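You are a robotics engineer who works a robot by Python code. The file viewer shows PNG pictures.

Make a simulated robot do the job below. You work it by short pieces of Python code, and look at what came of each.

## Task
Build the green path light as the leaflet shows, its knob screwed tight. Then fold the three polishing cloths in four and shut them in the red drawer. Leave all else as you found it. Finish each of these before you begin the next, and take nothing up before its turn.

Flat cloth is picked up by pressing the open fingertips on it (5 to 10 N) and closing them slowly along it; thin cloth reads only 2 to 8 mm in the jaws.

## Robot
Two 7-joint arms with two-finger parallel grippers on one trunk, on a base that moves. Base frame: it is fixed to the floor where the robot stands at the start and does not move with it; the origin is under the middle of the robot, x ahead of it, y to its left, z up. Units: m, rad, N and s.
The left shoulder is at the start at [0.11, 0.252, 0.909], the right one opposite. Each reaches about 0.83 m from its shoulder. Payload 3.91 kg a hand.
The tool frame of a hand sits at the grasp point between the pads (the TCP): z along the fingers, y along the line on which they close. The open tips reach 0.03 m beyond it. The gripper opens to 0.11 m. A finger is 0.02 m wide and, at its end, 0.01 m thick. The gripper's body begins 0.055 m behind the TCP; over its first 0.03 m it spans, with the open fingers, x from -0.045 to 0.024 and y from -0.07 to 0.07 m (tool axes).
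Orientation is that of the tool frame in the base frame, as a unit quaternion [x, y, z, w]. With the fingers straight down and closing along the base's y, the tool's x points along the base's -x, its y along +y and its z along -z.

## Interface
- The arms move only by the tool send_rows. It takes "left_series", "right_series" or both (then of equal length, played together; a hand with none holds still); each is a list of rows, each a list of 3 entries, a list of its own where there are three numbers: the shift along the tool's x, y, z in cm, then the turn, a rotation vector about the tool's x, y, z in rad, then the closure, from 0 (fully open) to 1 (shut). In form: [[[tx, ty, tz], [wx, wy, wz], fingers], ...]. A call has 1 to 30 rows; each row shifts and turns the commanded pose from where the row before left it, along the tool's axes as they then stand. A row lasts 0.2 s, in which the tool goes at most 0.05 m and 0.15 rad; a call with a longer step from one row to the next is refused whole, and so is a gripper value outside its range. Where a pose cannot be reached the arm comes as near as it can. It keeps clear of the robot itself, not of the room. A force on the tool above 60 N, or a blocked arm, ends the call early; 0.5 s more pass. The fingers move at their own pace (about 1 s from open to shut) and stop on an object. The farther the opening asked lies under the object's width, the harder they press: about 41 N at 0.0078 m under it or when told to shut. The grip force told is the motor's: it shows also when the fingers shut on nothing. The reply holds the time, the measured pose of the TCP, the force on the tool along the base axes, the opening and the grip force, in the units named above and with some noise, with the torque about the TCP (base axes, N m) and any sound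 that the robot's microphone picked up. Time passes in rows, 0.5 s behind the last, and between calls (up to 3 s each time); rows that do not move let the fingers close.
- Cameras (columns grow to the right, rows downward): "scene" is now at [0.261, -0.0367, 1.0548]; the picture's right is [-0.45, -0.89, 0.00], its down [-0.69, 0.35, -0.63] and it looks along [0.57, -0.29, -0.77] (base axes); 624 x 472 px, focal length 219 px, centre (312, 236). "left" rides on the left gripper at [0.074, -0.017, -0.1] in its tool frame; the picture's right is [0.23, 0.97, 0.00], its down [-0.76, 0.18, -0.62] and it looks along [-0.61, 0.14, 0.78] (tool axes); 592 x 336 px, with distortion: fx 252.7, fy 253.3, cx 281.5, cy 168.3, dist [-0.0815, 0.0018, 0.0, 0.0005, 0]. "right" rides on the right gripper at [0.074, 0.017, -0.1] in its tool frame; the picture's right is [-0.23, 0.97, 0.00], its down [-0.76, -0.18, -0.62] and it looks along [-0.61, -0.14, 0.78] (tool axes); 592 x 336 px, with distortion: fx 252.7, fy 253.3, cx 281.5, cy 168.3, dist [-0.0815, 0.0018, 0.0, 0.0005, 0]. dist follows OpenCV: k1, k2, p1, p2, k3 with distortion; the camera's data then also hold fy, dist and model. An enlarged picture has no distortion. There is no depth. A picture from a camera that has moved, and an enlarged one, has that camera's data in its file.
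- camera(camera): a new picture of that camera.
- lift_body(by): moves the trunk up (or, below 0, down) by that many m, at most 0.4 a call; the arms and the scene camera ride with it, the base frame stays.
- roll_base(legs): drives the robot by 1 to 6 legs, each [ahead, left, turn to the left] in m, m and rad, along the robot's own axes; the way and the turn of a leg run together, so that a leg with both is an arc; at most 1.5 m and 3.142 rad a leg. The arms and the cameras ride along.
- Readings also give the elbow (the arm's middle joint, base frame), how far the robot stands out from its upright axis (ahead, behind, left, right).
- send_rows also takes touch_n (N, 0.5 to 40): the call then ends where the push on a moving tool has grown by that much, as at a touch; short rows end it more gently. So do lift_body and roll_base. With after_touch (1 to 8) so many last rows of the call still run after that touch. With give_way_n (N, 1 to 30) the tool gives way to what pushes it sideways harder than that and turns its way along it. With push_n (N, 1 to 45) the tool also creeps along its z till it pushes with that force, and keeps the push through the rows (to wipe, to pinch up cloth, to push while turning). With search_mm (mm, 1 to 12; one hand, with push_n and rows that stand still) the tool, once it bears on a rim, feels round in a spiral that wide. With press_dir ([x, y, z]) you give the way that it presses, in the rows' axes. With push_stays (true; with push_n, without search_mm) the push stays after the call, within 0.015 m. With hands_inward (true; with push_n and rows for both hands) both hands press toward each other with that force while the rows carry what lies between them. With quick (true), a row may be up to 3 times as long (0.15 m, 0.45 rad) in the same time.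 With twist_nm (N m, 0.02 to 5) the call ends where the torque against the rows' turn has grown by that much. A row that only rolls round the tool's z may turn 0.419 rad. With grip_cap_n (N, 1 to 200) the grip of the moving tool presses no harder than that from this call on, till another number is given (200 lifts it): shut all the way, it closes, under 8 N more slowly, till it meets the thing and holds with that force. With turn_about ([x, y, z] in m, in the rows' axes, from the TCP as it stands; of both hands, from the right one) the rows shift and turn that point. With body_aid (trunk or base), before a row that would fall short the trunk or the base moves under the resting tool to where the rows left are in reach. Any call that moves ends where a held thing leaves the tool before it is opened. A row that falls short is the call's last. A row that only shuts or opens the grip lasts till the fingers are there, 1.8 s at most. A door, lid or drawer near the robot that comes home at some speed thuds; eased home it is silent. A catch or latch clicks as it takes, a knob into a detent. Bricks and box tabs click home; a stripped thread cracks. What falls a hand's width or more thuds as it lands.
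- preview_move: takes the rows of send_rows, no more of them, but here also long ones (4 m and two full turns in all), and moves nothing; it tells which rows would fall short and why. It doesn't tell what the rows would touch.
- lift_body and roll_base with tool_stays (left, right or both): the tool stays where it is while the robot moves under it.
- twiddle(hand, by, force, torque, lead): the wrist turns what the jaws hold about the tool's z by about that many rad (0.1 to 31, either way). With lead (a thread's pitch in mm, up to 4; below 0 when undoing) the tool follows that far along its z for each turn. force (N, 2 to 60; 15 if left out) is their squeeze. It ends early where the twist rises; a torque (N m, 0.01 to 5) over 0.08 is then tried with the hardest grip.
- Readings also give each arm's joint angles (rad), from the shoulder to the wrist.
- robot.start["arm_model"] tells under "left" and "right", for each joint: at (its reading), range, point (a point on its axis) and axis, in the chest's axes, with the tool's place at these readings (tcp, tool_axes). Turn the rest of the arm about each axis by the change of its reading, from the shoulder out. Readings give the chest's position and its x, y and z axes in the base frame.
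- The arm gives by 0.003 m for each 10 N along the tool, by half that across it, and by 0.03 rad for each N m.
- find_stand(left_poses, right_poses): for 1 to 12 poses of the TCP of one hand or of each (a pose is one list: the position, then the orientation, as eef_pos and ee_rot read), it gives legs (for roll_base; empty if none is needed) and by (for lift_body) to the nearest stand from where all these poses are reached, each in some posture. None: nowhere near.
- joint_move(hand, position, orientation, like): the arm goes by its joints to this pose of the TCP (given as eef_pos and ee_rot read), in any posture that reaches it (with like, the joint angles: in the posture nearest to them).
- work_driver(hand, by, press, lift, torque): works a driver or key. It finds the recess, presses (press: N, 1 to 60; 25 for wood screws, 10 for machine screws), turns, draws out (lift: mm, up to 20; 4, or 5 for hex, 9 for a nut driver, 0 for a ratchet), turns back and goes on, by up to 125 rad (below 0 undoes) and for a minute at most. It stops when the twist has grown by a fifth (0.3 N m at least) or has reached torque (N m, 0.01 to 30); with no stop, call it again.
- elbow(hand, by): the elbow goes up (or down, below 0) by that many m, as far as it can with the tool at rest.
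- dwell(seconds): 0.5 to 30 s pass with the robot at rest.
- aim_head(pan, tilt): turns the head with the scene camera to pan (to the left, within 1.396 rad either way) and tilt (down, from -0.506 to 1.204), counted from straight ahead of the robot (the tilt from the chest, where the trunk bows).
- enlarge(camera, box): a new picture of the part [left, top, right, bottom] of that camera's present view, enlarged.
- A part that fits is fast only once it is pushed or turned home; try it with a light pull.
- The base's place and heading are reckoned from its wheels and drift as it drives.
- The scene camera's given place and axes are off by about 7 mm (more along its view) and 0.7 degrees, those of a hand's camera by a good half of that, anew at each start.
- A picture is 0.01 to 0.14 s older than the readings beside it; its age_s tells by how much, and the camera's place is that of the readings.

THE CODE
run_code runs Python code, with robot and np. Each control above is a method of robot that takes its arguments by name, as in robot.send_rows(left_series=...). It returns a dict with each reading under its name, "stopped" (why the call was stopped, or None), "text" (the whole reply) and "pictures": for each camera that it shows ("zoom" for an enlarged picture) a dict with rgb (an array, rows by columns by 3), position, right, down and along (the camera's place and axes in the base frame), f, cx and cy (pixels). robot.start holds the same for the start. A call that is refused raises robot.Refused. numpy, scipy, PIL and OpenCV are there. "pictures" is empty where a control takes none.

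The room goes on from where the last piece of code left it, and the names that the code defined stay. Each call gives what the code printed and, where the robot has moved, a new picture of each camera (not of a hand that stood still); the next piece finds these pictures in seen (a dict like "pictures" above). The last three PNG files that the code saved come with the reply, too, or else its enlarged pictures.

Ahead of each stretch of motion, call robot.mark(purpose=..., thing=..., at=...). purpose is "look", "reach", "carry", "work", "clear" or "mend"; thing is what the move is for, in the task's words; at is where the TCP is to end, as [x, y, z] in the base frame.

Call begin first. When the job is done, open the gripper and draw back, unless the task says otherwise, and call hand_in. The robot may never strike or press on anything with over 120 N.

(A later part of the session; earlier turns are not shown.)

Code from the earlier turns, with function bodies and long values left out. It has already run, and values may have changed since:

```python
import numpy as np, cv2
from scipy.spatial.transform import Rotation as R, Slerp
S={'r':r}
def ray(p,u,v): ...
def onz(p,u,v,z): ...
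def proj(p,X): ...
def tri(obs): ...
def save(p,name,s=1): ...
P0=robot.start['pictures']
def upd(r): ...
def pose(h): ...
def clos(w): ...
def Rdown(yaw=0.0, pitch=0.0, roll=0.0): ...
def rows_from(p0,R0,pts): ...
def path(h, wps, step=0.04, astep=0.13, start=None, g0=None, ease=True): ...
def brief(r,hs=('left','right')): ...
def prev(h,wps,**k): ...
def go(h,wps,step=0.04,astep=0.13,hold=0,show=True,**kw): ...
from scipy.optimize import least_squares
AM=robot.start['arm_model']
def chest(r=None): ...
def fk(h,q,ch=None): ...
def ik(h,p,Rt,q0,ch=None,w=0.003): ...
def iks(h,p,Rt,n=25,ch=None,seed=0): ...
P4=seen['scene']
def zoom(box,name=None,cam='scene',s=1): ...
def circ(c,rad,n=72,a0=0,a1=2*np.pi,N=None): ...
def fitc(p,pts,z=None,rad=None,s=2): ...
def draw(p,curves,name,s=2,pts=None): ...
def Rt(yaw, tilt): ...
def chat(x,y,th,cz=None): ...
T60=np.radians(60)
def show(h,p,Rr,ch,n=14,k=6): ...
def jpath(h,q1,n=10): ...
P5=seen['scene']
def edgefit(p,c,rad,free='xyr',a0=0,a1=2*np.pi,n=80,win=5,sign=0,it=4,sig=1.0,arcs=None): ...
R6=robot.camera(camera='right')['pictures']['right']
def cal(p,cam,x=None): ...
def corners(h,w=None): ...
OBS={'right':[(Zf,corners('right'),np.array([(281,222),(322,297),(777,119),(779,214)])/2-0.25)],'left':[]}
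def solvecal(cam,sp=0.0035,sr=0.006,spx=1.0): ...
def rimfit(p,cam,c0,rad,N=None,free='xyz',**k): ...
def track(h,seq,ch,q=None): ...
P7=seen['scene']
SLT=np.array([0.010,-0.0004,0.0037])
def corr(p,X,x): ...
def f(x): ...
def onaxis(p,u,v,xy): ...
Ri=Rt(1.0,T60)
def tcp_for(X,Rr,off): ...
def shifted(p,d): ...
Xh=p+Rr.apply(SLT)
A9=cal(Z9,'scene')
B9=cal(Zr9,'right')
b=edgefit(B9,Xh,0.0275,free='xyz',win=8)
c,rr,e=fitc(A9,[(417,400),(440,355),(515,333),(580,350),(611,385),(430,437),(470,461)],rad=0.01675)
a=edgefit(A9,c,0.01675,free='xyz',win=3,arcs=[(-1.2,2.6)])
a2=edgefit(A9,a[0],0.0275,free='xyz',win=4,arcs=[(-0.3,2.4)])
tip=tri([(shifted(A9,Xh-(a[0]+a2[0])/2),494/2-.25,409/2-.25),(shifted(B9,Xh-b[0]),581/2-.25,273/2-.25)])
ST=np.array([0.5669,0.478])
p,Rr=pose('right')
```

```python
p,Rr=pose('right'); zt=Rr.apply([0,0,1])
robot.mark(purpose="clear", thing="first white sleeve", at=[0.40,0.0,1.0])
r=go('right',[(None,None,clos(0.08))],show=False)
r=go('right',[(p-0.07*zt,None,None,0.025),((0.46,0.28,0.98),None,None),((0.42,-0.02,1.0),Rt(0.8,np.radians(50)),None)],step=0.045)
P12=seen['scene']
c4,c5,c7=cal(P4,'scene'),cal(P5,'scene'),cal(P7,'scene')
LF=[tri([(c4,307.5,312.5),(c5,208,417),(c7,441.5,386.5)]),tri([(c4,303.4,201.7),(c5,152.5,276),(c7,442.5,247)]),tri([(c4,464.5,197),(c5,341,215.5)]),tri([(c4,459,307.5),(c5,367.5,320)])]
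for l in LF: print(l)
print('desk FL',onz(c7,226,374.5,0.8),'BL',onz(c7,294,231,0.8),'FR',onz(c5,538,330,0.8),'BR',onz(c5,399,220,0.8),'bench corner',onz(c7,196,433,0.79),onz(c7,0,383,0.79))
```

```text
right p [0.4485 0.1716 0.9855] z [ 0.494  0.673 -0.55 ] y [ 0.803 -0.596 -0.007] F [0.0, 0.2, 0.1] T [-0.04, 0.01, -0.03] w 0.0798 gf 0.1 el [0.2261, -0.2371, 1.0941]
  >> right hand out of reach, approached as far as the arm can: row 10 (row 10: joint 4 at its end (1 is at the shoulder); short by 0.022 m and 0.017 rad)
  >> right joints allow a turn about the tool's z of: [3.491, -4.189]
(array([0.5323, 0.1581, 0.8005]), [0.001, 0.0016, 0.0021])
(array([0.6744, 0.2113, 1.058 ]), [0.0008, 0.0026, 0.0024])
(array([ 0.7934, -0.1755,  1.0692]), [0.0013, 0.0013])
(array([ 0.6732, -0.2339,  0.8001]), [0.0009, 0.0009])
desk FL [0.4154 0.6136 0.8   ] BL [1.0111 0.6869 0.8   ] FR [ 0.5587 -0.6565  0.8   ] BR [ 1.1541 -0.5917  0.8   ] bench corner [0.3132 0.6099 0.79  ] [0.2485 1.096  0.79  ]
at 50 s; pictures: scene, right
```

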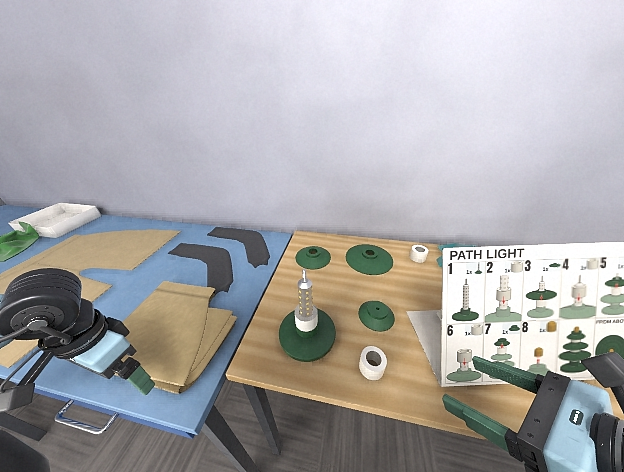

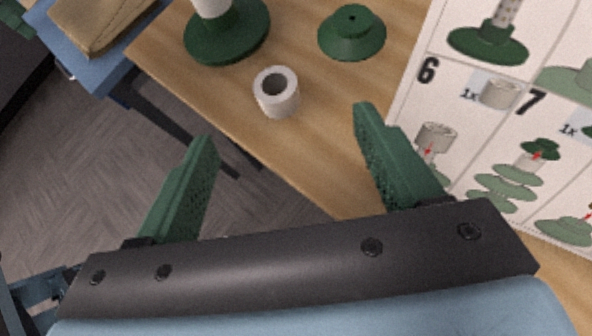

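```python
LQ=np.array([l[0] for l in LF])
g_=np.linspace(0,1,14); LP=np.array([(LQ[0]*(1-a)+LQ[3]*a)*(1-b)+(LQ[1]*(1-a)+LQ[2]*a)*b for a in g_ for b in g_])
def stem_pts(): return np.array([[*ST,z] for z in np.linspace(0.86,1.025,10)])
def segd(a,b,P):
    t=np.clip((P-a)@(b-a)/((b-a)@(b-a)),0,1); return np.linalg.norm(P-(a+t[:,None]*(b-a)),axis=1).min()
def clear(h,q,ch):
    p,Rr,pts=fk(h,q,ch); sh,el,wr=pts[1],pts[3],pts[5]
    caps=[(sh,el,0.06),(el,wr,0.065),(wr,p+Rr.apply([0,0,-0.13]),0.055)]
    body=[(p+Rr.apply([-0.01,-0.05,-0.09]),p+Rr.apply([-0.01,0.05,-0.09]),0.04)]
    return min(segd(a,b,stem_pts())-r_ for a,b,r_ in caps)-0.012,min(segd(a,b,LP)-r_ for a,b,r_ in caps+body)
def track(h,seq,ch,q=None,pr=True):
    q=np.array(S['r'][h+'_joint angles']) if q is None else np.array(q); worst=[]
    for p,Rr in seq:
        q,e,mg=ik(h,np.array(p),Rr,q,ch); pts=fk(h,q,ch)[2]; cs,cl=clear(h,q,ch); worst.append((e,mg,cs,cl))
        if pr: print(np.array(p).round(3),'e %.4f mg %.2f stem %.3f leaf %.3f'%(e,mg,cs,cl),q.round(2),'el',pts[3].round(2),'wr',pts[5].round(2))
    return q
T45=np.radians(45)
def hubtcp(c,top,Rr,depth=0.009,delta=0.003):
    z=Rr.apply([0,0,1]); u=np.array([z[0],z[1],0]); u/=np.linalg.norm(u)
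    C=np.array([c[0],c[1],top-depth])+delta*u
    return C-Rr.apply([-0.01,0,0.03])
for base in [(0.17,0.10,0.0),(0.17,0.2,0.0)]:
    ch=chat(*base); print('BASE',base)
    Rr=Rt(-0.1,T45); p=hubtcp((0.917,0.35),0.83,Rr)
    for o in iks('left',p,Rr,n=12,ch=ch)[:8]: print('  ',round(o[0],2),o[1].round(2),o[2].round(2),np.round(clear('left',o[1],ch),3))
    for yw in (-0.9,0.9):
        Rr=Rt(yw,T45); p=hubtcp(ST,1.06,Rr); print(yw)
        for o in iks('left',p,Rr,n=10,ch=ch)[:4]: print('  ',round(o[0],2),o[1].round(2),o[2].round(2),np.round(clear('left',o[1],ch),3))
```

```text
BASE (0.17, 0.1, 0.0)
   0.55 [ 1.69  0.57 -1.57  1.14 -2.32  0.67  0.83] [0.51 0.51 1.07] [-0.053  0.129]
   0.49 [ 1.6   0.56 -1.4   1.14 -2.37  0.73  0.74] [0.5  0.5  1.05] [-0.067  0.129]
   0.46 [ 1.46  0.52 -1.13  1.14  0.68 -0.82 -2.54] [0.49 0.49 1.02] [-0.061  0.129]
   0.41 [ 1.42  0.5  -1.03  1.14  0.64 -0.85 -2.59] [0.49 0.49 1.  ] [-0.055  0.129]
   0.23 [ 1.28  0.4  -0.71  1.14 -2.64  0.94  0.37] [0.48 0.46 0.97] [-0.035  0.127]
   0.14 [ 1.23  0.32 -0.54  1.14 -2.72  0.98  0.26] [0.48 0.44 0.95] [-0.02   0.125]
   0.09 [ 1.2   0.28 -0.45  1.14 -2.77  1.    0.2 ] [0.47 0.43 0.95] [-0.012  0.123]
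   0.0 [ 1.17  0.19 -0.28  1.14 -2.86  1.04  0.08] [0.47 0.41 0.94] [0.006 0.118]
-0.9
   0.33 [ 1.24  1.9  -0.79  2.18  2.29 -0.84  2.39] [0.18 0.67 1.23] [0.112 0.327]
   0.33 [ 1.02  1.99 -0.66  2.18  2.44 -0.74  2.25] [0.18 0.66 1.27] [0.112 0.327]
   0.33 [ 1.07  1.97 -0.68  2.18 -0.74  0.77 -0.85] [0.18 0.67 1.26] [0.112 0.327]
   0.33 [ 0.19  1.19  0.7   2.18 -1.3   1.42 -0.41] [0.23 0.67 1.05] [0.112 0.327]
0.9
   0.0 [ 2.35  1.2  -1.72  2.51  1.11 -2.01 -1.1 ] [0.37 0.65 1.21] [0.112 0.182]
   0.0 [ 2.35  1.2  -1.72  2.51  1.11 -2.01 -1.1 ] [0.37 0.65 1.21] [0.112 0.182]
   0.0 [ 2.35  1.2  -1.72  2.51  1.11 -2.01 -1.1 ] [0.37 0.65 1.21] [0.112 0.182]
   0.0 [ 2.35  1.2  -1.72  2.51 -2.03  2.01  2.04] [0.37 0.65 1.21] [0.112 0.182]
BASE (0.17, 0.2, 0.0)
   0.65 [ 1.51  0.34 -1.21  1.09  0.55 -0.89 -2.36] [0.52 0.54 1.02] [-0.056  0.131]
   0.57 [ 1.88  0.34 -1.95  1.09 -2.29  0.64  1.2 ] [0.55 0.54 1.11] [-0.011  0.131]
   0.56 [ 1.44  0.31 -1.07  1.09  0.49 -0.93 -2.44] [0.51 0.53 1.  ] [-0.062  0.131]
   0.55 [ 1.43  0.31 -1.05  1.09  0.48 -0.93 -2.45] [0.51 0.53 1.  ] [-0.063  0.131]
   0.46 [ 1.73  0.37 -1.65  1.09 -2.4   0.75  1.03] [0.54 0.54 1.07] [-0.034  0.131]
   0.35 [ 1.59  0.36 -1.38  1.09 -2.51  0.84  0.88] [0.53 0.54 1.04] [-0.049  0.131]
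   0.16 [ 1.4   0.29 -0.97  1.09 -2.7   0.95  0.64] [0.51 0.52 0.99] [-0.07   0.131]
   0.15 [ 1.38  0.28 -0.94  1.09 -2.72  0.96  0.63] [0.51 0.52 0.98] [-0.071  0.131]
-0.9
   0.12 [ 0.69  1.92 -0.23  2.4   2.08 -0.59  2.81] [0.23 0.77 1.27] [0.112 0.327]
   0.12 [ 0.54  2.23 -0.25  2.4   2.67 -0.35  2.27] [0.24 0.72 1.36] [0.112 0.327]
   0.12 [ 0.49  2.35 -0.27  2.4  -0.07  0.32 -1.26] [0.24 0.7  1.39] [0.112 0.327]
   0.12 [ 0.54  2.23 -0.25  2.4  -0.49  0.35 -0.86] [0.24 0.72 1.36] [0.112 0.327]
0.9
   0.02 [-0.22  2.55  0.83  2.47 -1.66  1.58  2.52] [0.42 0.62 1.38] [0.112 0.183]
   0.0 [-0.2   2.57  0.81  2.47 -1.65  1.55  2.52] [0.42 0.62 1.38] [0.112 0.183]
   0.0 [ 2.46  0.79 -1.83  2.47 -1.78  2.01  2.45] [0.46 0.67 1.27] [0.112 0.183]
   0.0 [ 2.46  0.79 -1.83  2.47  1.36 -2.01 -0.69] [0.46 0.67 1.27] [0.112 0.183]
at 50 s; pictures: none, as the robot has not moved
```

```python
robot.mark(purpose="look", thing="floor between base and desk", at=pose('left')[0].tolist())
r=upd(robot.aim_head(pan=0.0,tilt=1.05)); print(r['stands out'])
Pd=robot.camera(camera='scene')['pictures']['scene']
cd=cal(Pd,'scene'); b=np.array([0.0514,0.3225,0])
draw(cd,[circ(b+[0,0,0.0],0.3),circ(b+[0,0,0.2],0.3)],'a.png')
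```

```text
[0.46, 0.28, 0.65, 0.62]
at 52 s; pictures: scene, a.png
```

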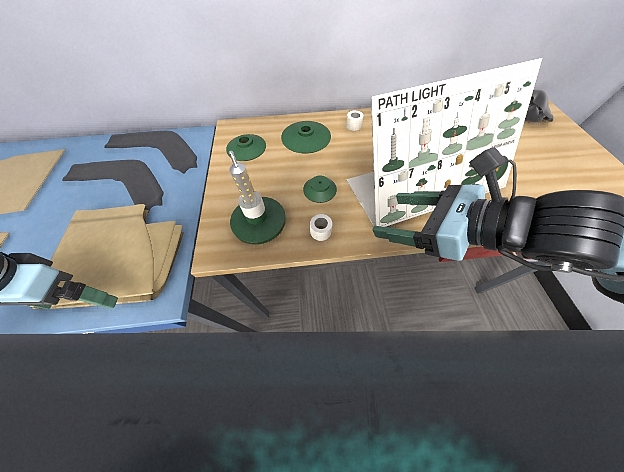

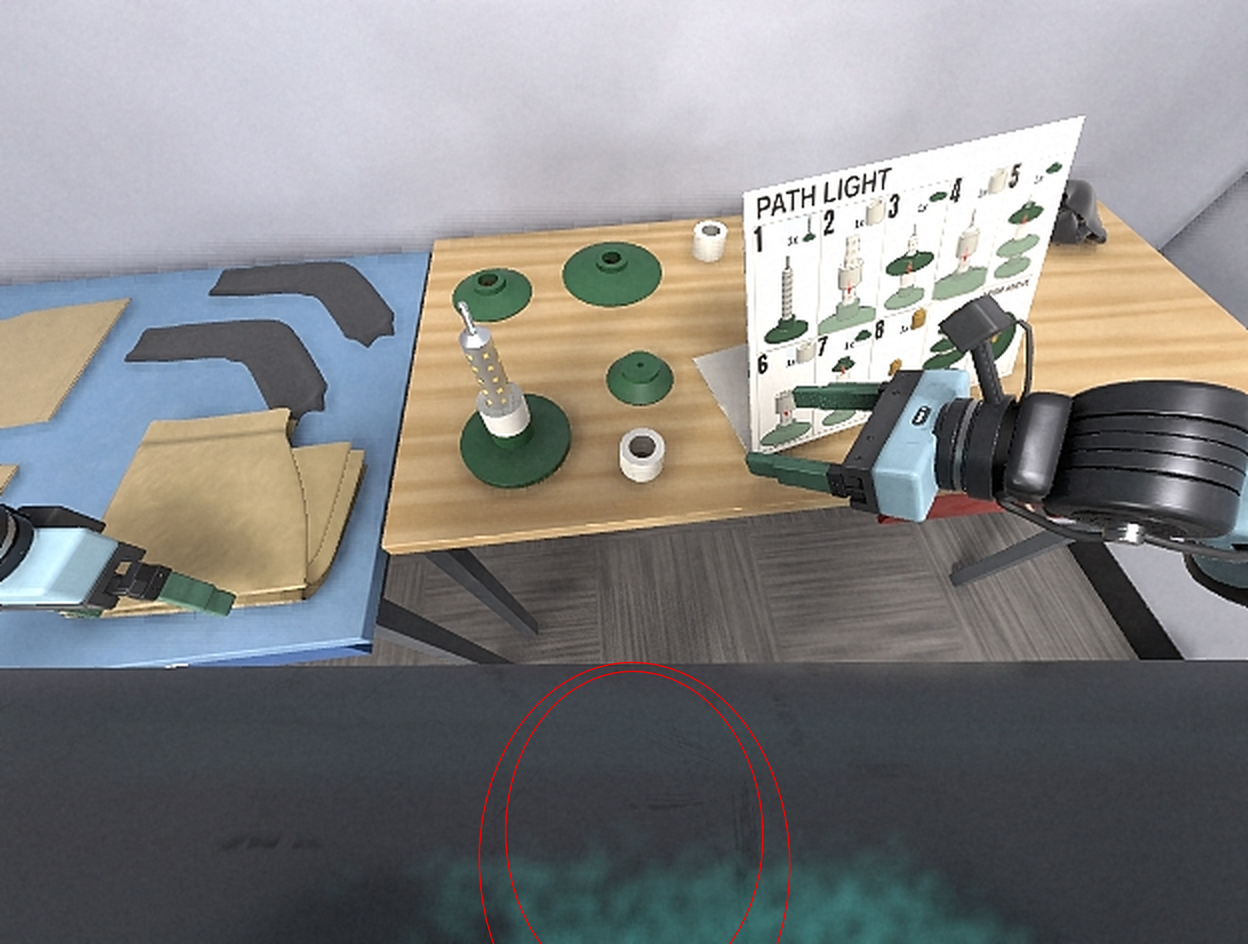

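```python
print('leg',onz(cd,268,315,0),onz(cd,477,291,0),'base corner?',[onz(cal(P0['scene'],'scene'),365,432,z) for z in (0.1,0.2,0.3)],[onz(cal(R6,'right'),45,275,z) for z in (0.1,0.2,0.3)])
T40=np.radians(40)
for base in [(0.2,0.06,0.0),(0.2,0.14,0.0)]:
    ch=chat(*base,cz=1.255); print('BASE',base)
    for nm,p,Rr in [('large',hubtcp((0.917,0.35),0.83,Rt(0,T45)),Rt(0,T45)),('stem hi',hubtcp(ST,1.06,Rt(-0.5,T45)),Rt(-0.5,T45)),('stem lo',hubtcp(ST,0.9,Rt(-0.5,T45)),Rt(-0.5,T45)),('med',hubtcp((0.863,0.551),0.83,Rt(0.5,T40)),Rt(0.5,T40))]:
        print(nm); oo=iks('left',p,Rr,n=14,ch=ch); oo.sort(key=lambda o:-min(o[0]/5,clear('left',o[1],ch)[0]))
        for o in oo[:4]: print('  ',round(o[0],2),o[1].round(2),o[2].round(2),np.round(clear('left',o[1],ch),3))
```

```text
leg [0.4551 0.5927 0.    ] [ 0.5902 -0.6218  0.    ] base corner? [array([ 0.1644, -0.1599,  0.1   ]), array([ 0.1753, -0.1471,  0.2   ]), array([ 0.1863, -0.1343,  0.3   ])] [array([-0.2224,  0.4892,  0.1   ]), array([-0.1196,  0.3909,  0.2   ]), array([-0.0168,  0.2926,  0.3   ])]
BASE (0.2, 0.06, 0.0)
large
   0.07 [ 1.19 -0.33  0.99  0.96 -0.35 -0.76  2.4 ] [0.5  0.23 1.05] [0.123 0.022]
   0.03 [ 1.03  0.29 -0.47  0.96 -2.83  0.78  0.28] [0.47 0.39 1.02] [0.02  0.098]
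   0.41 [ 1.49  0.52 -1.68  0.96 -2.45  0.51  1.05] [0.52 0.45 1.12] [0.006 0.107]
   0.01 [ 1.02  0.27 -0.42  0.96 -2.85  0.78  0.25] [0.47 0.39 1.02] [0.024 0.097]
stem hi
   0.19 [ 0.64  2.16 -0.86  2.32  2.63 -0.13  2.12] [0.21 0.6  1.41] [0.112 0.301]
   0.19 [ 0.58  2.18 -0.84  2.32 -0.12  0.11 -1.39] [0.22 0.6  1.42] [0.112 0.301]
   0.19 [ 0.65  2.15 -0.86  2.32 -0.55  0.13 -0.97] [0.21 0.6  1.41] [0.112 0.301]
   0.19 [ 1.21  1.99 -1.2   2.32 -1.36  0.42 -0.26] [0.16 0.63 1.33] [0.112 0.301]
stem lo
   0.39 [ 0.34  1.75 -0.88  2.12 -0.67 -0.09 -1.17] [0.26 0.64 1.28] [0.036 0.28 ]
   0.39 [ 1.54  1.71 -1.94  2.12 -2.09  0.15  0.15] [0.22 0.65 1.25] [0.036 0.28 ]
   0.39 [ 0.43  1.74 -0.95  2.12 -0.49 -0.08 -1.36] [0.25 0.64 1.28] [0.036 0.28 ]
   0.39 [-0.44  0.98  0.43  2.12 -1.86  0.71 -0.4 ] [0.14 0.6  1.1 ] [0.036 0.28 ]
med
   0.24 [ 1.48 -0.16  1.66  0.97  2.27  0.6  -0.66] [0.54 0.29 1.11] [0.045 0.085]
   0.52 [ 1.66  0.73 -2.05  0.97 -2.24  0.57  1.4 ] [0.5  0.51 1.17] [0.006 0.219]
   0.46 [ 1.43  0.77 -1.55  0.97 -2.4   0.7   1.19] [0.47 0.52 1.13] [-0.016  0.221]
   0.0 [ 0.99  0.16  0.36  0.97 -0.19 -0.94 -3.  ] [0.46 0.37 1.01] [-0.019  0.165]
BASE (0.2, 0.14, 0.0)
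large
   0.35 [ 1.55  0.38 -1.83  0.96 -2.51  0.58  1.28] [0.54 0.49 1.13] [0.003 0.114]
   0.0 [ 0.98 -0.03 -0.11  0.96 -0.05 -0.83 -3.  ] [0.46 0.38 1.  ] [0.031 0.095]
   0.0 [ 1.11 -0.4   0.75  0.96 -0.44 -0.72  2.68] [0.48 0.28 1.04] [0.094 0.051]
   0.0 [ 1.11 -0.4   0.75  0.96  2.7   0.72 -0.46] [0.48 0.28 1.04] [0.094 0.051]
stem hi
   0.0 [ 0.32  2.25 -0.55  2.51  2.86  0.17  2.06] [0.27 0.66 1.44] [0.112 0.301]
   0.0 [-0.28  1.11  0.67  2.51  1.25 -1.1  -3.  ] [0.18 0.7  1.13] [0.112 0.301]
   0.0 [ 1.31  1.84 -1.22  2.51 -1.94  0.57  0.39] [0.2  0.72 1.29] [0.112 0.301]
   0.0 [ 1.23  1.85 -1.14  2.51 -1.95  0.54  0.41] [0.2  0.72 1.3 ] [0.112 0.301]
stem lo
   0.22 [ 1.14  1.58 -1.59  2.29  0.2  -0.37 -2.1 ] [0.26 0.73 1.23] [0.036 0.28 ]
   0.22 [ 0.53  1.59 -0.98  2.29  0.18 -0.37 -2.08] [0.26 0.73 1.23] [0.036 0.28 ]
   0.22 [-0.2   0.72  0.27  2.29 -2.2   0.98 -0.25] [0.14 0.62 1.02] [0.036 0.28 ]
   0.22 [-0.05  0.34  0.41  2.29 -2.24  1.32 -0.53] [0.15 0.51 0.95] [0.036 0.28 ]
med
   0.48 [ 1.66  0.66 -2.01  1.11 -2.38  0.74  1.59] [0.51 0.57 1.17] [0.023 0.228]
   0.1 [ 1.19 -0.3   1.07  1.11  2.43  0.78 -0.24] [0.5  0.32 1.05] [0.016 0.118]
   0.34 [ 1.44  0.7  -1.58  1.11 -2.53  0.86  1.39] [0.49 0.58 1.13] [0.007 0.228]
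   1.07 [ 1.33  0.69 -1.36  1.11  0.54 -0.91 -1.86] [0.48 0.58 1.11] [-0.001  0.228]
at 52 s; pictures: none, as the robot has not moved
```

```python
def ike(h,p,Rt_,q0,ch,eldir,w=0.02):
    lo,hi=np.array(AM[h]['range']).T; q0=np.clip(q0,lo+0.02,hi-0.02)
    def f(q):
        pp,Rr,pts=fk(h,q,ch); m=(pts[1]+pts[5])/2+0.3*np.array(eldir)/np.linalg.norm(eldir)
        return np.r_[pp-p,0.2*(Rt_.inv()*Rr).as_rotvec(),w*(pts[3]-m)]
    s=least_squares(f,q0,bounds=(lo+0.05,hi-0.05),max_nfev=100); return ik(h,p,Rt_,s.x,ch)
base=(0.2,0.10,0.0); ch=chat(*base,cz=1.255)
for nm,p,Rr in [('large',hubtcp((0.917,0.35),0.83,Rt(0,T45)),Rt(0,T45)),('med',hubtcp((0.863,0.551),0.83,Rt(0.5,T40)),Rt(0.5,T40)),('sl3',np.array([0.969,0.18,0.83]),Rt(-0.4,T60))]:
  for q0 in ([1.6,0.5,-1.8,1,0.6,-0.5,-1.9],[1.6,0.5,-1.8,1,-2.4,0.5,1.2],[-0.8,2.4,0.7,1,0.6,-0.5,-1.9]):
    for ed in ([0,1,0.8],[0,0.5,1],[0,0.0,1]):
        q,e,mg=ike('left',p,Rr,np.array(q0),ch,ed); print(nm,ed,round(e,4),round(mg,2),q.round(2),fk('left',q,ch)[2][3].round(2),np.round(clear('left',q,ch),3))
```

```text
large [0, 1, 0.8] 0.0 0.32 [ 1.72  0.37 -2.25  0.97  0.71 -0.41 -1.59] [0.55 0.45 1.17] [0.042 0.106]
large [0, 0.5, 1] 0.0 0.05 [ 1.81  0.28 -2.52  0.97  0.69 -0.32 -1.31] [0.56 0.43 1.2 ] [0.064 0.101]
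large [0, 0.0, 1] 0.0 0.05 [ 1.81  0.28 -2.52  0.97  0.69 -0.32 -1.31] [0.56 0.43 1.2 ] [0.064 0.101]
large [0, 1, 0.8] 0.0 0.32 [ 1.72  0.37 -2.25  0.97 -2.43  0.41  1.55] [0.55 0.45 1.17] [0.042 0.106]
large [0, 0.5, 1] 0.0 0.05 [ 1.81  0.28 -2.52  0.97 -2.45  0.32  1.83] [0.56 0.43 1.2 ] [0.064 0.101]
large [0, 0.0, 1] 0.0 0.05 [ 1.81  0.28 -2.52  0.97 -2.45  0.32  1.83] [0.56 0.43 1.2 ] [0.064 0.101]
large [0, 1, 0.8] 0.084 0.0 [-1.15  2.57  0.7   1.4   0.49 -0.36 -1.29] [0.53 0.52 1.25] [0.054 0.131]
large [0, 0.5, 1] 0.084 0.0 [-1.15  2.57  0.7   1.4   0.49 -0.36 -1.29] [0.53 0.52 1.25] [0.054 0.131]
large [0, 0.0, 1] 0.084 0.0 [-1.15  2.57  0.7   1.4   0.49 -0.36 -1.29] [0.53 0.52 1.25] [0.054 0.131]
med [0, 1, 0.8] 0.0 0.25 [ 1.78  0.63 -2.32  1.05  0.9  -0.56 -1.49] [0.52 0.53 1.2 ] [0.025 0.223]
med [0, 0.5, 1] 0.0 0.05 [ 1.85  0.57 -2.52  1.05  0.96 -0.48 -1.38] [0.53 0.52 1.21] [0.032 0.22 ]
med [0, 0.0, 1] 0.0 0.05 [ 1.85  0.57 -2.52  1.05  0.96 -0.48 -1.38] [0.53 0.52 1.21] [0.032 0.22 ]
med [0, 1, 0.8] 0.0 0.25 [ 1.78  0.63 -2.32  1.05 -2.24  0.56  1.65] [0.52 0.53 1.2 ] [0.025 0.223]
med [0, 0.5, 1] 0.0 0.05 [ 1.85  0.57 -2.52  1.05 -2.18  0.48  1.76] [0.53 0.52 1.21] [0.032 0.22 ]
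med [0, 0.0, 1] 0.0 0.05 [ 1.85  0.57 -2.52  1.05 -2.18  0.48  1.76] [0.53 0.52 1.21] [0.032 0.22 ]
med [0, 1, 0.8] 0.0258 0.0 [-1.15  2.57  0.45  1.2   0.87 -0.42 -1.17] [0.53 0.52 1.25] [0.043 0.226]
med [0, 0.5, 1] 0.0258 0.0 [-1.15  2.57  0.45  1.2   0.87 -0.42 -1.17] [0.53 0.52 1.25] [0.043 0.226]
med [0, 0.0, 1] 0.0258 0.0 [-1.15  2.57  0.45  1.2   0.87 -0.42 -1.17] [0.53 0.52 1.25] [0.043 0.226]
sl3 [0, 1, 0.8] 0.0275 0.15 [ 1.42 -0.08 -1.92  0.19  0.25  0.07 -1.67] [0.53 0.3  1.09] [0.116 0.003]
sl3 [0, 0.5, 1] 0.0275 0.15 [ 1.42 -0.08 -1.91  0.19  0.23  0.07 -1.66] [0.53 0.3  1.09] [0.116 0.003]
sl3 [0, 0.0, 1] 0.0275 0.15 [ 1.42 -0.08 -1.91  0.19  0.24  0.07 -1.66] [0.53 0.3  1.09] [0.116 0.003]
sl3 [0, 1, 0.8] 0.0275 0.15 [ 1.43 -0.09 -2.03  0.19 -2.64 -0.07  1.33] [0.53 0.3  1.09] [0.116 0.003]
sl3 [0, 0.5, 1] 0.0275 0.15 [ 1.43 -0.09 -2.02  0.19 -2.64 -0.07  1.33] [0.53 0.3  1.09] [0.116 0.003]
sl3 [0, 0.0, 1] 0.0275 0.15 [ 1.43 -0.09 -2.02  0.19 -2.65 -0.07  1.33] [0.53 0.3  1.09] [0.116 0.003]
sl3 [0, 1, 0.8] 0.1999 0.0 [-1.15  2.57  0.82  1.49 -0.13 -0.25 -1.03] [0.53 0.51 1.25] [0.07  0.081]
sl3 [0, 0.5, 1] 0.1999 0.0 [-1.15  2.57  0.82  1.49 -0.13 -0.25 -1.03] [0.53 0.51 1.25] [0.07  0.081]
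sl3 [0, 0.0, 1] 0.1999 0.0 [-1.15  2.57  0.82  1.49 -0.13 -0.25 -1.03] [0.53 0.51 1.25] [0.07  0.081]
at 52 s; pictures: none, as the robot has not moved
```

```python
import time
MD={}
for h in AM:
    m=AM[h]; ax=np.array(m['axis'],float); ax/=np.linalg.norm(ax,axis=1)[:,None]
    K=[np.array([[0,-a[2],a[1]],[a[2],0,-a[0]],[-a[1],a[0],0]]) for a in ax]
    U,_,Vt=np.linalg.svd(np.array(m['tool_axes']).T)
    MD[h]=dict(ax=ax,K=K,K2=[k@k for k in K],pt=np.array(m['point']),at=np.array(m['at']),tcp=np.array(m['tcp']),T=U@Vt,lo=np.array(m['range'])[:,0],hi=np.array(m['range'])[:,1])
I3=np.eye(3)
def fkj(h,q,ch):
    m=MD[h]; t,Rm=ch; t=t.copy(); pts=np.empty((7,3)); axs=np.empty((7,3)); d=q-m['at']; s=np.sin(d); c=1-np.cos(d)
    for i in range(7):
        pt=m['pt'][i]; pts[i]=Rm@pt+t; axs[i]=Rm@m['ax'][i]
        Rm=Rm@(I3+s[i]*m['K'][i]+c[i]*m['K2'][i]); t=pts[i]-Rm@pt
    return Rm@m['tcp']+t,Rm@m['T'],pts,axs
def ikf(h,p,Rm,q,ch,it=30):
    m=MD[h]; q=np.array(q,float)
    for k in range(it):
        pp,Rc,pts,axs=fkj(h,q,ch); E=Rm@Rc.T; v=np.array([E[2,1]-E[1,2],E[0,2]-E[2,0],E[1,0]-E[0,1]])/2; sn=np.linalg.norm(v); an=np.arctan2(sn,(np.trace(E)-1)/2)
        e=np.r_[p-pp,0.2*v*(an/sn if sn>1e-9 else 1)]; ne=np.linalg.norm(e)
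        if ne<2e-4: break
        if ne>0.08: e*=0.08/ne
        J=np.r_[np.cross(axs,pp-pts).T,0.2*axs.T]
        dq=J.T@np.linalg.solve(J@J.T+1e-4*np.eye(6),e); bad=((q+dq>m['hi'])|(q+dq<m['lo']))
        if bad.any():
            J[:,bad]=0; dq=J.T@np.linalg.solve(J@J.T+1e-4*np.eye(6),e)
        q=np.clip(q+dq,m['lo'],m['hi'])
    return q,ne,float(np.minimum(q-m['lo'],m['hi']-q).min())
def clearf(h,q,ch,obs):
    p,Rm,pts,_=fkj(h,q,ch); sh,el,wr=pts[1],pts[3],pts[5]
    caps=[(sh,el,0.06),(el,wr,0.065)]; hand=[(wr,p-0.13*Rm[:,2],0.055),(p+Rm@np.array([-0.01,-0.05,-0.09]),p+Rm@np.array([-0.01,0.05,-0.09]),0.04)]
    return min(segd(a,b,obs)-r_ for a,b,r_ in caps)-0.012,min(segd(a,b,LP)-r_ for a,b,r_ in caps+hand)
def sim(h,wps,ch,q,pr=False):
    p0,Rm,_,_=fkj(h,np.array(q,float),ch); pts=path(h,wps,step=0.05,astep=0.15,start=(p0,R.from_matrix(Rm))); out=[]; obs=stem_pts()
    for p,Rr,g in pts:
        q,e,mg=ikf(h,p,Rr.as_matrix(),q,ch); cs,cl=clearf(h,q,ch,obs); out.append((e,mg,cs,cl))
        if pr: print(p.round(3),'e %.3f mg %.2f stem %.3f leaf %.3f'%out[-1],q.round(2),'el',fkj(h,q,ch)[2][3].round(2))
    o=np.array(out); return q,(o[:,0].max(),o[:,1].min(),o[:,2].min(),o[:,3].min())
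rg=np.random.default_rng(1); res=[]; t0=time.time()
while time.time()-t0<40:
    base=(rg.uniform(0.05,0.24),rg.uniform(-0.1,0.25),rg.uniform(-0.7,0.2)); cz=rg.choice([1.167,1.255]); ch=chat(*base,cz=cz)
    y1=rg.uniform(-0.3,0.5); y2=rg.uniform(-0.9,0.9); Ra,Rb=Rt(y1,T45),Rt(y2,T45); pa=hubtcp((0.917,0.35),0.83,Ra)
    q,e,mg=ikf('left',pa,Ra.as_matrix(),np.array([rg.uniform(1.3,2),0.5,rg.uniform(-2.3,-1.2),1.1,0.6,-0.5,-1.9]),ch)
    if e>1e-3 or mg<0.15 or min(clearf('left',q,ch,stem_pts()))<0.035: continue
    _,o=sim('left',[(pa+[-0.05,0,0.22],Ra),(hubtcp(ST,1.08,Rb),Rb),(hubtcp(ST,0.904,Rb),Rb)],ch,q)
    if o[0]<1e-3: res.append((min(o[1]/5,o[2],o[3]),np.round(base,2),cz,round(y1,2),round(y2,2),np.round(o,3),q.round(2)))
res.sort(key=lambda x:-x[0]); print(len(res))
for x in res[:14]: print(x[1:])
```

```text
348
(array([ 0.15, -0.08,  0.02]), np.float64(1.167), 0.11, 0.19, array([0.   , 0.321, 0.061, 0.066]), array([ 1.76,  0.58, -1.72,  0.71,  1.32, -0.48, -2.68]))
(array([ 0.13, -0.07, -0.06]), np.float64(1.167), 0.23, 0.25, array([0.   , 0.328, 0.064, 0.054]), array([ 1.75,  0.63, -1.69,  0.74,  1.09, -0.56, -2.38]))
(array([ 0.14, -0.06,  0.01]), np.float64(1.167), 0.18, 0.35, array([0.   , 0.265, 0.063, 0.061]), array([ 1.82,  0.54, -1.9 ,  0.74,  1.22, -0.49, -2.38]))
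(array([ 0.22, -0.06,  0.17]), np.float64(1.255), 0.25, 0.21, array([0.   , 0.244, 0.072, 0.053]), array([ 1.52,  0.33, -1.77,  0.63,  0.92, -0.44, -2.2 ]))
(array([ 0.09, -0.02, -0.32]), np.float64(1.167), 0.37, 0.1, array([0.   , 0.251, 0.048, 0.049]), array([ 1.7 ,  0.93, -1.64,  0.97,  0.82, -0.74, -1.94]))
(array([ 0.11, -0.02, -0.13]), np.float64(1.167), 0.12, 0.12, array([0.   , 0.251, 0.048, 0.073]), array([ 1.83,  0.66, -1.92,  0.8 ,  1.22, -0.47, -2.35]))
(array([ 0.12, -0.08, -0.24]), np.float64(1.167), 0.21, 0.23, array([0.   , 0.286, 0.047, 0.061]), array([ 1.53,  1.  , -1.34,  1.01,  0.9 , -0.63, -2.36]))
(array([ 0.11, -0.03, -0.32]), np.float64(1.255), 0.31, 0.11, array([0.   , 0.247, 0.072, 0.047]), array([ 1.5 ,  0.79, -1.85,  0.69,  0.93, -0.44, -1.92]))
(array([ 0.12, -0.06, -0.3 ]), np.float64(1.255), 0.29, 0.33, array([0.   , 0.255, 0.072, 0.047]), array([ 1.33,  0.84, -1.4 ,  0.72,  0.8 , -0.49, -2.15]))
(array([ 0.09, -0.01, -0.25]), np.float64(1.167), 0.4, 0.16, array([0.   , 0.231, 0.051, 0.045]), array([ 1.7 ,  0.77, -1.6 ,  0.85,  0.81, -0.76, -1.98]))
(array([ 0.13, -0.02,  0.07]), np.float64(1.167), 0.31, 0.7, array([0.   , 0.219, 0.054, 0.048]), array([ 1.68,  0.3 , -1.43,  0.54,  0.83, -0.69, -2.35]))
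(array([ 0.09, -0.05, -0.45]), np.float64(1.255), 0.27, 0.74, array([0.   , 0.214, 0.072, 0.047]), array([ 1.4 ,  0.98, -1.72,  0.7 ,  1.02, -0.36, -2.07]))
(array([ 0.13, -0.06, -0.25]), np.float64(1.255), 0.26, 0.28, array([0.   , 0.214, 0.072, 0.049]), array([ 1.49,  0.75, -1.79,  0.65,  1.01, -0.39, -2.11]))
(array([ 0.1 , -0.07, -0.37]), np.float64(1.167), 0.07, 0.74, array([0.   , 0.214, 0.045, 0.076]), array([ 1.56,  1.19, -1.5 ,  1.04,  1.15, -0.47, -2.53]))
at 52 s; pictures: none, as the robot has not moved
```

```python
chA=chat(0.15,-0.06,0); Ra=Rt(0.15,T45); pa=hubtcp((0.917,0.35),0.83,Ra)
q,e,mg=ikf('left',pa,Ra.as_matrix(),np.array([1.78,0.55,-1.8,0.71,-1.82,0.48,0.46]),chA); print(q,e,mg)
pre=np.array([0.62,0.33,1.11])
qL,o=sim('left',[(pa+[-0.05,0,0.12],Ra),(pre,Ra)],chA,q,pr=True)
pnow=pre+np.array([0.0514-0.15,0.3225+0.06,0]); print(pnow)
jpath('left',qL)
```

```text
[ 1.817   0.6251 -1.8606  0.8603 -2.0006  0.4949  0.7959] 3.1706472113538114e-05 0.7049916749358094
[0.889 0.348 0.889] e 0.000 mg 0.69 stem 0.049 leaf 0.068 [ 1.91  0.73 -1.88  1.07 -2.08  0.59  0.9 ] el [0.47 0.39 1.13]
[0.873 0.348 0.929] e 0.000 mg 0.69 stem 0.055 leaf 0.067 [ 2.    0.82 -1.88  1.24 -2.1   0.67  0.93] el [0.46 0.42 1.15]
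[0.856 0.348 0.969] e 0.000 mg 0.70 stem 0.070 leaf 0.070 [ 2.08  0.89 -1.87  1.36 -2.09  0.76  0.93] el [0.44 0.43 1.17]
[0.817 0.345 0.993] e 0.000 mg 0.69 stem 0.079 leaf 0.069 [ 2.14  1.01 -1.87  1.57 -2.14  0.85  1.  ] el [0.41 0.46 1.18]
[0.777 0.342 1.016] e 0.000 mg 0.70 stem 0.094 leaf 0.043 [ 2.21  1.11 -1.86  1.76 -2.16  0.94  1.04] el [0.38 0.48 1.19]
[0.738 0.339 1.04 ] e 0.000 mg 0.59 stem 0.113 leaf 0.038 [ 2.27  1.21 -1.85  1.92 -2.15  1.04  1.05] el [0.35 0.49 1.19]
[0.699 0.336 1.063] e 0.000 mg 0.45 stem 0.136 leaf 0.057 [ 2.33  1.3  -1.83  2.07 -2.13  1.13  1.06] el [0.32 0.5  1.19]
[0.659 0.333 1.087] e 0.000 mg 0.32 stem 0.163 leaf 0.091 [ 2.4   1.38 -1.8   2.2  -2.08  1.22  1.05] el [0.29 0.51 1.19]
[0.62 0.33 1.11] e 0.000 mg 0.20 stem 0.192 leaf 0.130 [ 2.47  1.46 -1.75  2.31 -2.01  1.32  1.04] el [0.27 0.52 1.18]
[0.5214 0.7125 1.11  ]
0.0 [0.33 0.76 0.92] [-0.01 -0.   -1.  ] wr [0.33 0.76 1.11] el [0.06 0.9  1.14]
0.1 [0.36 0.76 0.93] [ 0.07  0.02 -1.  ] wr [0.34 0.75 1.12] el [0.07 0.9  1.14]
0.2 [0.38 0.76 0.95] [ 0.14  0.05 -0.99] wr [0.35 0.75 1.13] el [0.08 0.91 1.14]
0.3 [0.4  0.76 0.96] [ 0.22  0.07 -0.97] wr [0.36 0.74 1.15] el [0.1  0.91 1.14]
0.4 [0.42 0.75 0.98] [ 0.29  0.08 -0.95] wr [0.36 0.74 1.16] el [0.11 0.91 1.15]
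0.5 [0.44 0.75 1.  ] [ 0.37  0.1  -0.92] wr [0.37 0.73 1.17] el [0.12 0.91 1.15]
0.6 [0.46 0.74 1.02] [ 0.44  0.1  -0.89] wr [0.38 0.72 1.19] el [0.13 0.91 1.16]
0.7 [0.48 0.74 1.04] [ 0.51  0.11 -0.85] wr [0.38 0.71 1.2 ] el [0.14 0.91 1.16]
0.8 [0.49 0.73 1.06] [ 0.58  0.11 -0.81] wr [0.38 0.71 1.22] el [0.15 0.9  1.17]
0.9 [0.51 0.72 1.09] [ 0.64  0.11 -0.76] wr [0.39 0.7  1.23] el [0.16 0.9  1.18]
1.0 [0.52 0.71 1.11] [ 0.7   0.1  -0.71] wr [0.39 0.69 1.24] el [0.17 0.9  1.18]
at 52 s; pictures: none, as the robot has not moved
```

```python
robot.mark(purpose="reach", thing="large green shade", at=pa.tolist())
r=upd(robot.joint_move(hand='left',position=pnow.tolist(),orientation=Ra.as_quat().tolist(),like=qL.tolist())); brief(r,('left',)); print(r['left_joint angles'])
r=upd(robot.roll_base(legs=[[0.10,-0.38,0]])); brief(r); print(r['robot x, y, heading'],r['chest position'])
r=upd(robot.aim_head(pan=0.75,tilt=0.5))
```

```text
left p [0.5215 0.7121 1.1099] z [ 0.701  0.106 -0.705] y [ 0.152 -0.988  0.003] F [-0.1, 0.1, 0.0] T [-0.03, -0.02, -0.03] w 0.1101 gf 0.1 el [0.1711, 0.8999, 1.1761]
[2.246, 1.473, -1.52, 2.309, -2.016, 1.342, 1.026]
left p [0.6206 0.3343 1.1101] z [ 0.701  0.105 -0.705] y [ 0.15  -0.989  0.002] F [0.1, 0.4, 0.0] T [-0.05, -0.01, -0.05] w 0.1101 gf 0.0 el [0.2711, 0.523, 1.1758]
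right p [ 0.5466 -0.2066  0.9857] z [ 0.499  0.669 -0.55 ] y [ 0.799 -0.601 -0.006] F [0.2, -0.1, 0.0] T [0.0, 0.01, 0.02] w 0.0798 gf 0.0 el [0.324, -0.615, 1.094]
[0.1477, -0.0584, -0.004] [0.189, -0.0567, 1.1675]
at 62 s; pictures: scene, right, left
```

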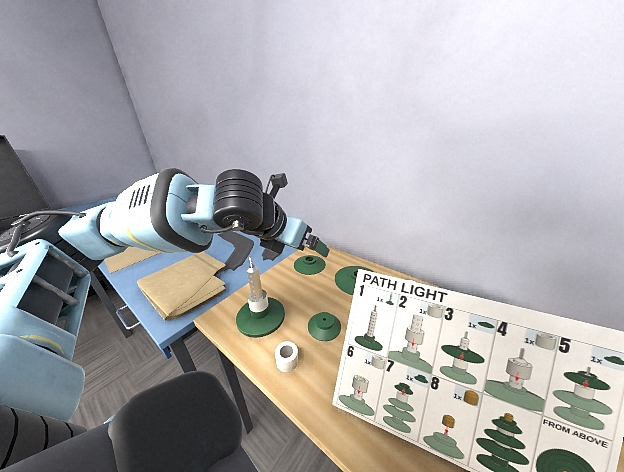

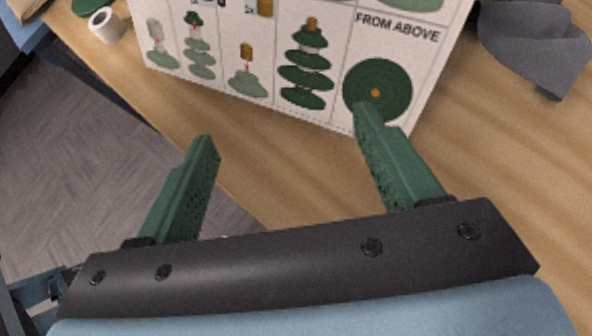

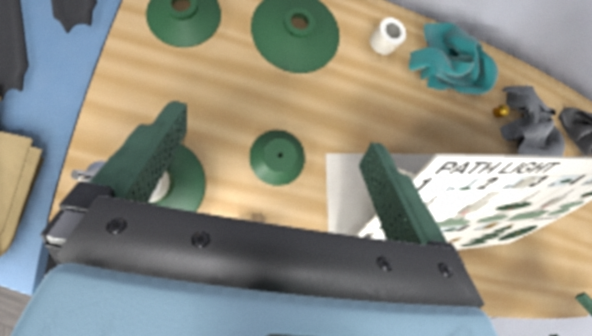

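```python
P13=seen['scene'];L13=seen['left']
Zl13f=zoom([130,70,430,240],'a.png','left',2); CL13=corners('left')
draw(Zl13f,[CL13[:2],CL13[2:]],'a.png')
Zl13=zoom([135,0,415,158],'b.png','left',2)
Z13=zoom([225,240,365,380],'c.png','scene',2)
Zl13k=zoom([360,0,592,140],None,'left',2)
```

```text
at 62 s; pictures: a.png, b.png, c.png
```

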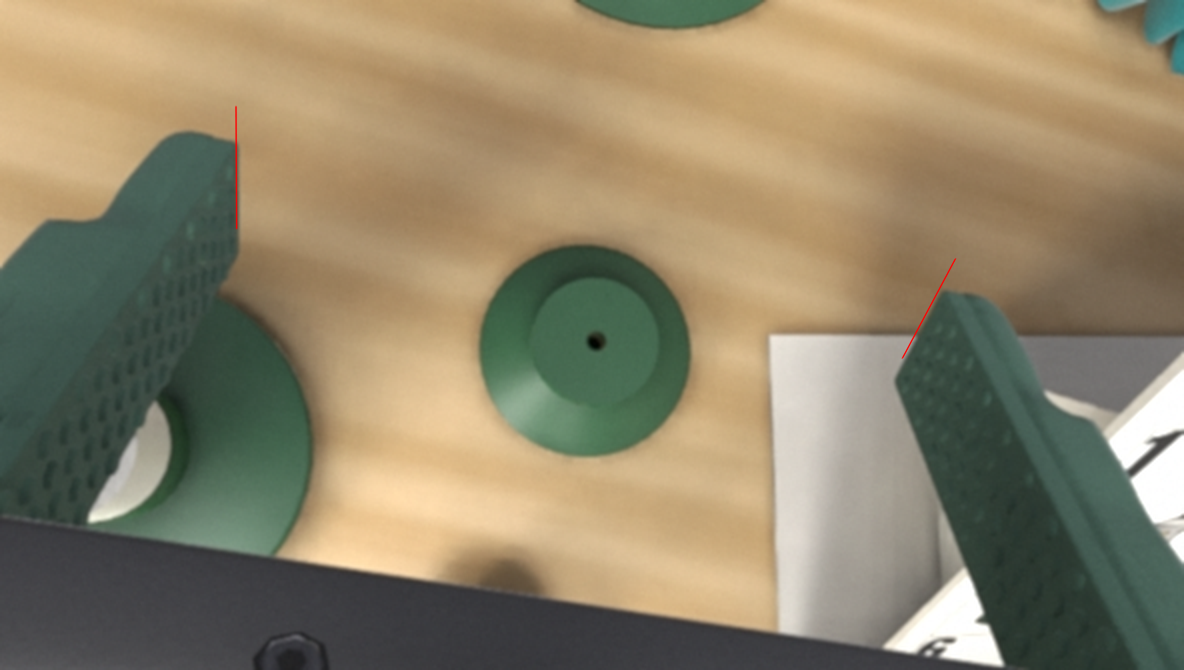

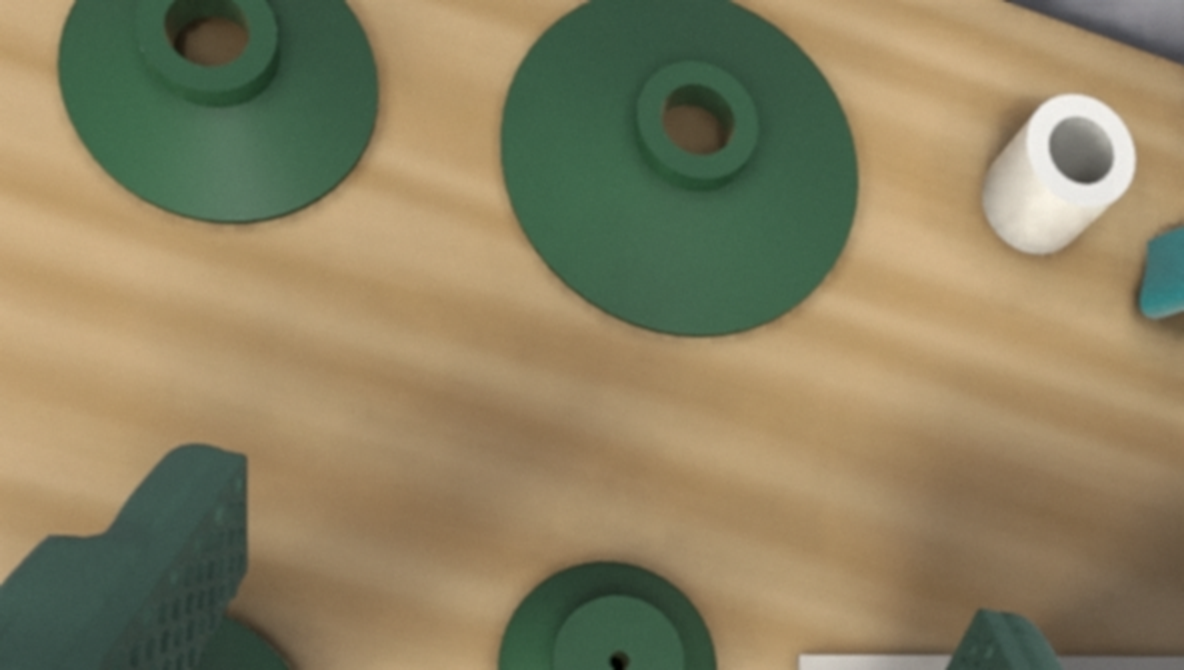

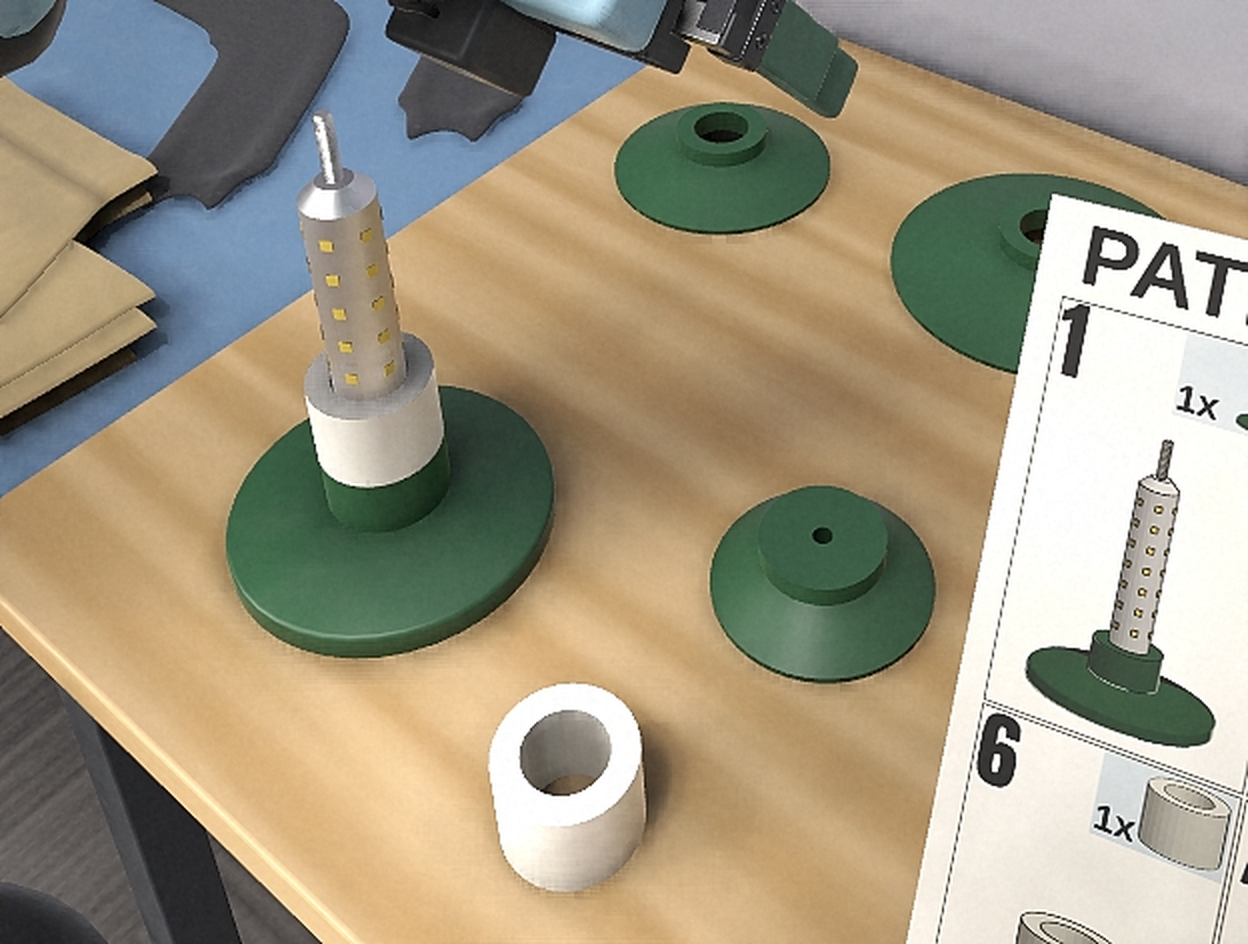

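```python
def corners(h,w=None,hx=0.0087):
    p,Rr=pose(h); w=(w or S['r'][h+'_width'])/2
    return p+Rr.apply(np.array([[hx,-w,0.03],[-hx,-w,0.03],[hx,w,0.03],[-hx,w,0.03]]))
OBS['left']=[(Zl13f,corners('left'),np.array([(238,143),(239,252),(944,291),(895,380)])/2-0.25)]
solvecal('left')
B=cal(Zl13,'left'); A=cal(Z13,'scene'); Bf=cal(Zl13f,'left')
print('cap',tri([(Bf,596/2-.25,341/2-.25),(A,822/2-.25,536/2-.25)]),onz(A,822/2-.25,536/2-.25,0.832),onz(Bf,596/2-.25,341/2-.25,0.832))
c,rr,_=fitc(B,[(502,150),(530,55),(800,52),(858,185),(810,290),(700,336),(570,285)],0.801); print('large rim',edgefit(B,c,rr))
for z in (0.826,0.83,0.834):
    c,rr,_=fitc(B,[(663,115),(690,84),(725,98),(734,125),(705,154),(673,140)],z); print('hub hole',edgefit(B,c,rr,win=3))
print('med',fitc(B,[(59,65),(90,160),(160,210),(235,222),(320,195),(378,95)],0.801),fitc(A,[(615,168),(650,120),(720,102),(800,122),(830,168),(790,218),(720,233),(650,215)],0.801))
c,rr,_=fitc(B,[(1027,140),(1045,102),(1075,94),(1120,120),(1135,160),(1100,204),(1055,195)],0.839); print('sl3',edgefit(B,c,rr,win=3))
c,rr,_=fitc(A,[(519,757),(540,720),(570,710),(605,725),(610,750),(590,785),(555,795),(528,782)],0.839); print('sl1',edgefit(A,c,rr,win=3))
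print('stud',onz(A,321/2-.25,115/2-.25,1.0245), 'shoulder',fitc(A,[(297,205),(310,218),(335,220),(362,210),(377,192),(365,173),(308,182)],0.986))
print('knob',onz(cal(L13,'left'),503,111,0.815))
```

```text
left [ 0.0003 -0.0035 -0.0021  0.004   0.0017 -0.0023] [-0.   1.5 -0.5 -1.5 -0.6  1.2  1.3 -1.4]
cap (array([0.685 , 0.3057, 0.8157]), [0.0016, 0.0016]) [0.6728 0.2975 0.832 ] [0.6831 0.3065 0.832 ]
large rim (array([0.931 , 0.3486, 0.801 ]), np.float64(0.08857113546922689), 0.4979780377983851)
hub hole (array([0.9335, 0.3488, 0.826 ]), np.float64(0.016913343171618498), 0.25680470120642673)
hub hole (array([0.9303, 0.3488, 0.83  ]), np.float64(0.016747758751410793), 0.25680470140282285)
hub hole (array([0.927 , 0.3488, 0.834 ]), np.float64(0.016582174347582006), 0.2568047012160567)
med (array([0.8787, 0.5541, 0.801 ]), np.float64(0.06762035500094651), np.float64(0.0006763520866383993)) (array([0.867 , 0.5452, 0.801 ]), np.float64(0.06733528915735996), np.float64(0.000843593893291538))
sl3 (array([0.9872, 0.1743, 0.839 ]), np.float64(0.0283406278847764), 0.22094284587620872)
sl1 (array([0.5314, 0.2994, 0.839 ]), np.float64(0.016666075905481706), 0.023473802188433826)
stud [0.566  0.4648 1.0245] shoulder (array([0.5666, 0.4646, 0.986 ]), np.float64(0.016128543712234978), np.float64(0.00031541125927158926))
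knob [ 0.9535 -0.1398  0.815 ]
at 62 s; pictures: none, as the robot has not moved
```

```python
ST=np.array([0.568,0.468])
pa=hubtcp((0.927,0.349),0.83,Ra)
w=[((0.76,0.355,1.03),Ra,clos(0.095)),(pa+[-0.035,0,0.075],Ra,clos(0.078))]
sim('left',w+[(pa,Ra)],chest(),S['r']['left_joint angles'],pr=True)
```

```text
[0.655 0.339 1.09 ] e 0.000 mg 0.31 stem 0.158 leaf 0.098 [ 2.2   1.41 -1.56  2.2  -2.08  1.26  1.02] el [0.29 0.52 1.18]
[0.69  0.344 1.07 ] e 0.000 mg 0.43 stem 0.132 leaf 0.070 [ 2.15  1.34 -1.6   2.09 -2.12  1.19  1.  ] el [0.31 0.51 1.17]
[0.725 0.35  1.05 ] e 0.000 mg 0.55 stem 0.108 leaf 0.053 [ 2.11  1.27 -1.62  1.96 -2.15  1.11  0.99] el [0.34 0.5  1.17]
[0.76  0.355 1.03 ] e 0.000 mg 0.70 stem 0.087 leaf 0.051 [ 2.07  1.19 -1.64  1.82 -2.16  1.03  0.96] el [0.36 0.49 1.17]
[0.79  0.353 1.004] e 0.000 mg 0.67 stem 0.068 leaf 0.058 [ 2.02  1.11 -1.66  1.69 -2.19  0.96  0.96] el [0.39 0.48 1.16]
[0.82  0.351 0.977] e 0.000 mg 0.66 stem 0.053 leaf 0.067 [ 1.98  1.02 -1.68  1.55 -2.2   0.89  0.95] el [0.41 0.46 1.15]
[0.851 0.349 0.951] e 0.000 mg 0.68 stem 0.042 leaf 0.063 [ 1.93  0.92 -1.69  1.38 -2.19  0.81  0.92] el [0.44 0.44 1.14]
[0.881 0.347 0.924] e 0.000 mg 0.72 stem 0.038 leaf 0.067 [ 1.88  0.81 -1.69  1.19 -2.15  0.73  0.86] el [0.46 0.41 1.13]
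[0.898 0.347 0.887] e 0.000 mg 0.75 stem 0.036 leaf 0.068 [ 1.82  0.71 -1.7   1.01 -2.12  0.63  0.81] el [0.48 0.39 1.11]
[0.916 0.347 0.849] e 0.000 mg 0.74 stem 0.048 leaf 0.066 [ 1.75  0.59 -1.69  0.78 -2.02  0.54  0.68] el [0.49 0.35 1.08]
at 62 s; pictures: none, as the robot has not moved
```

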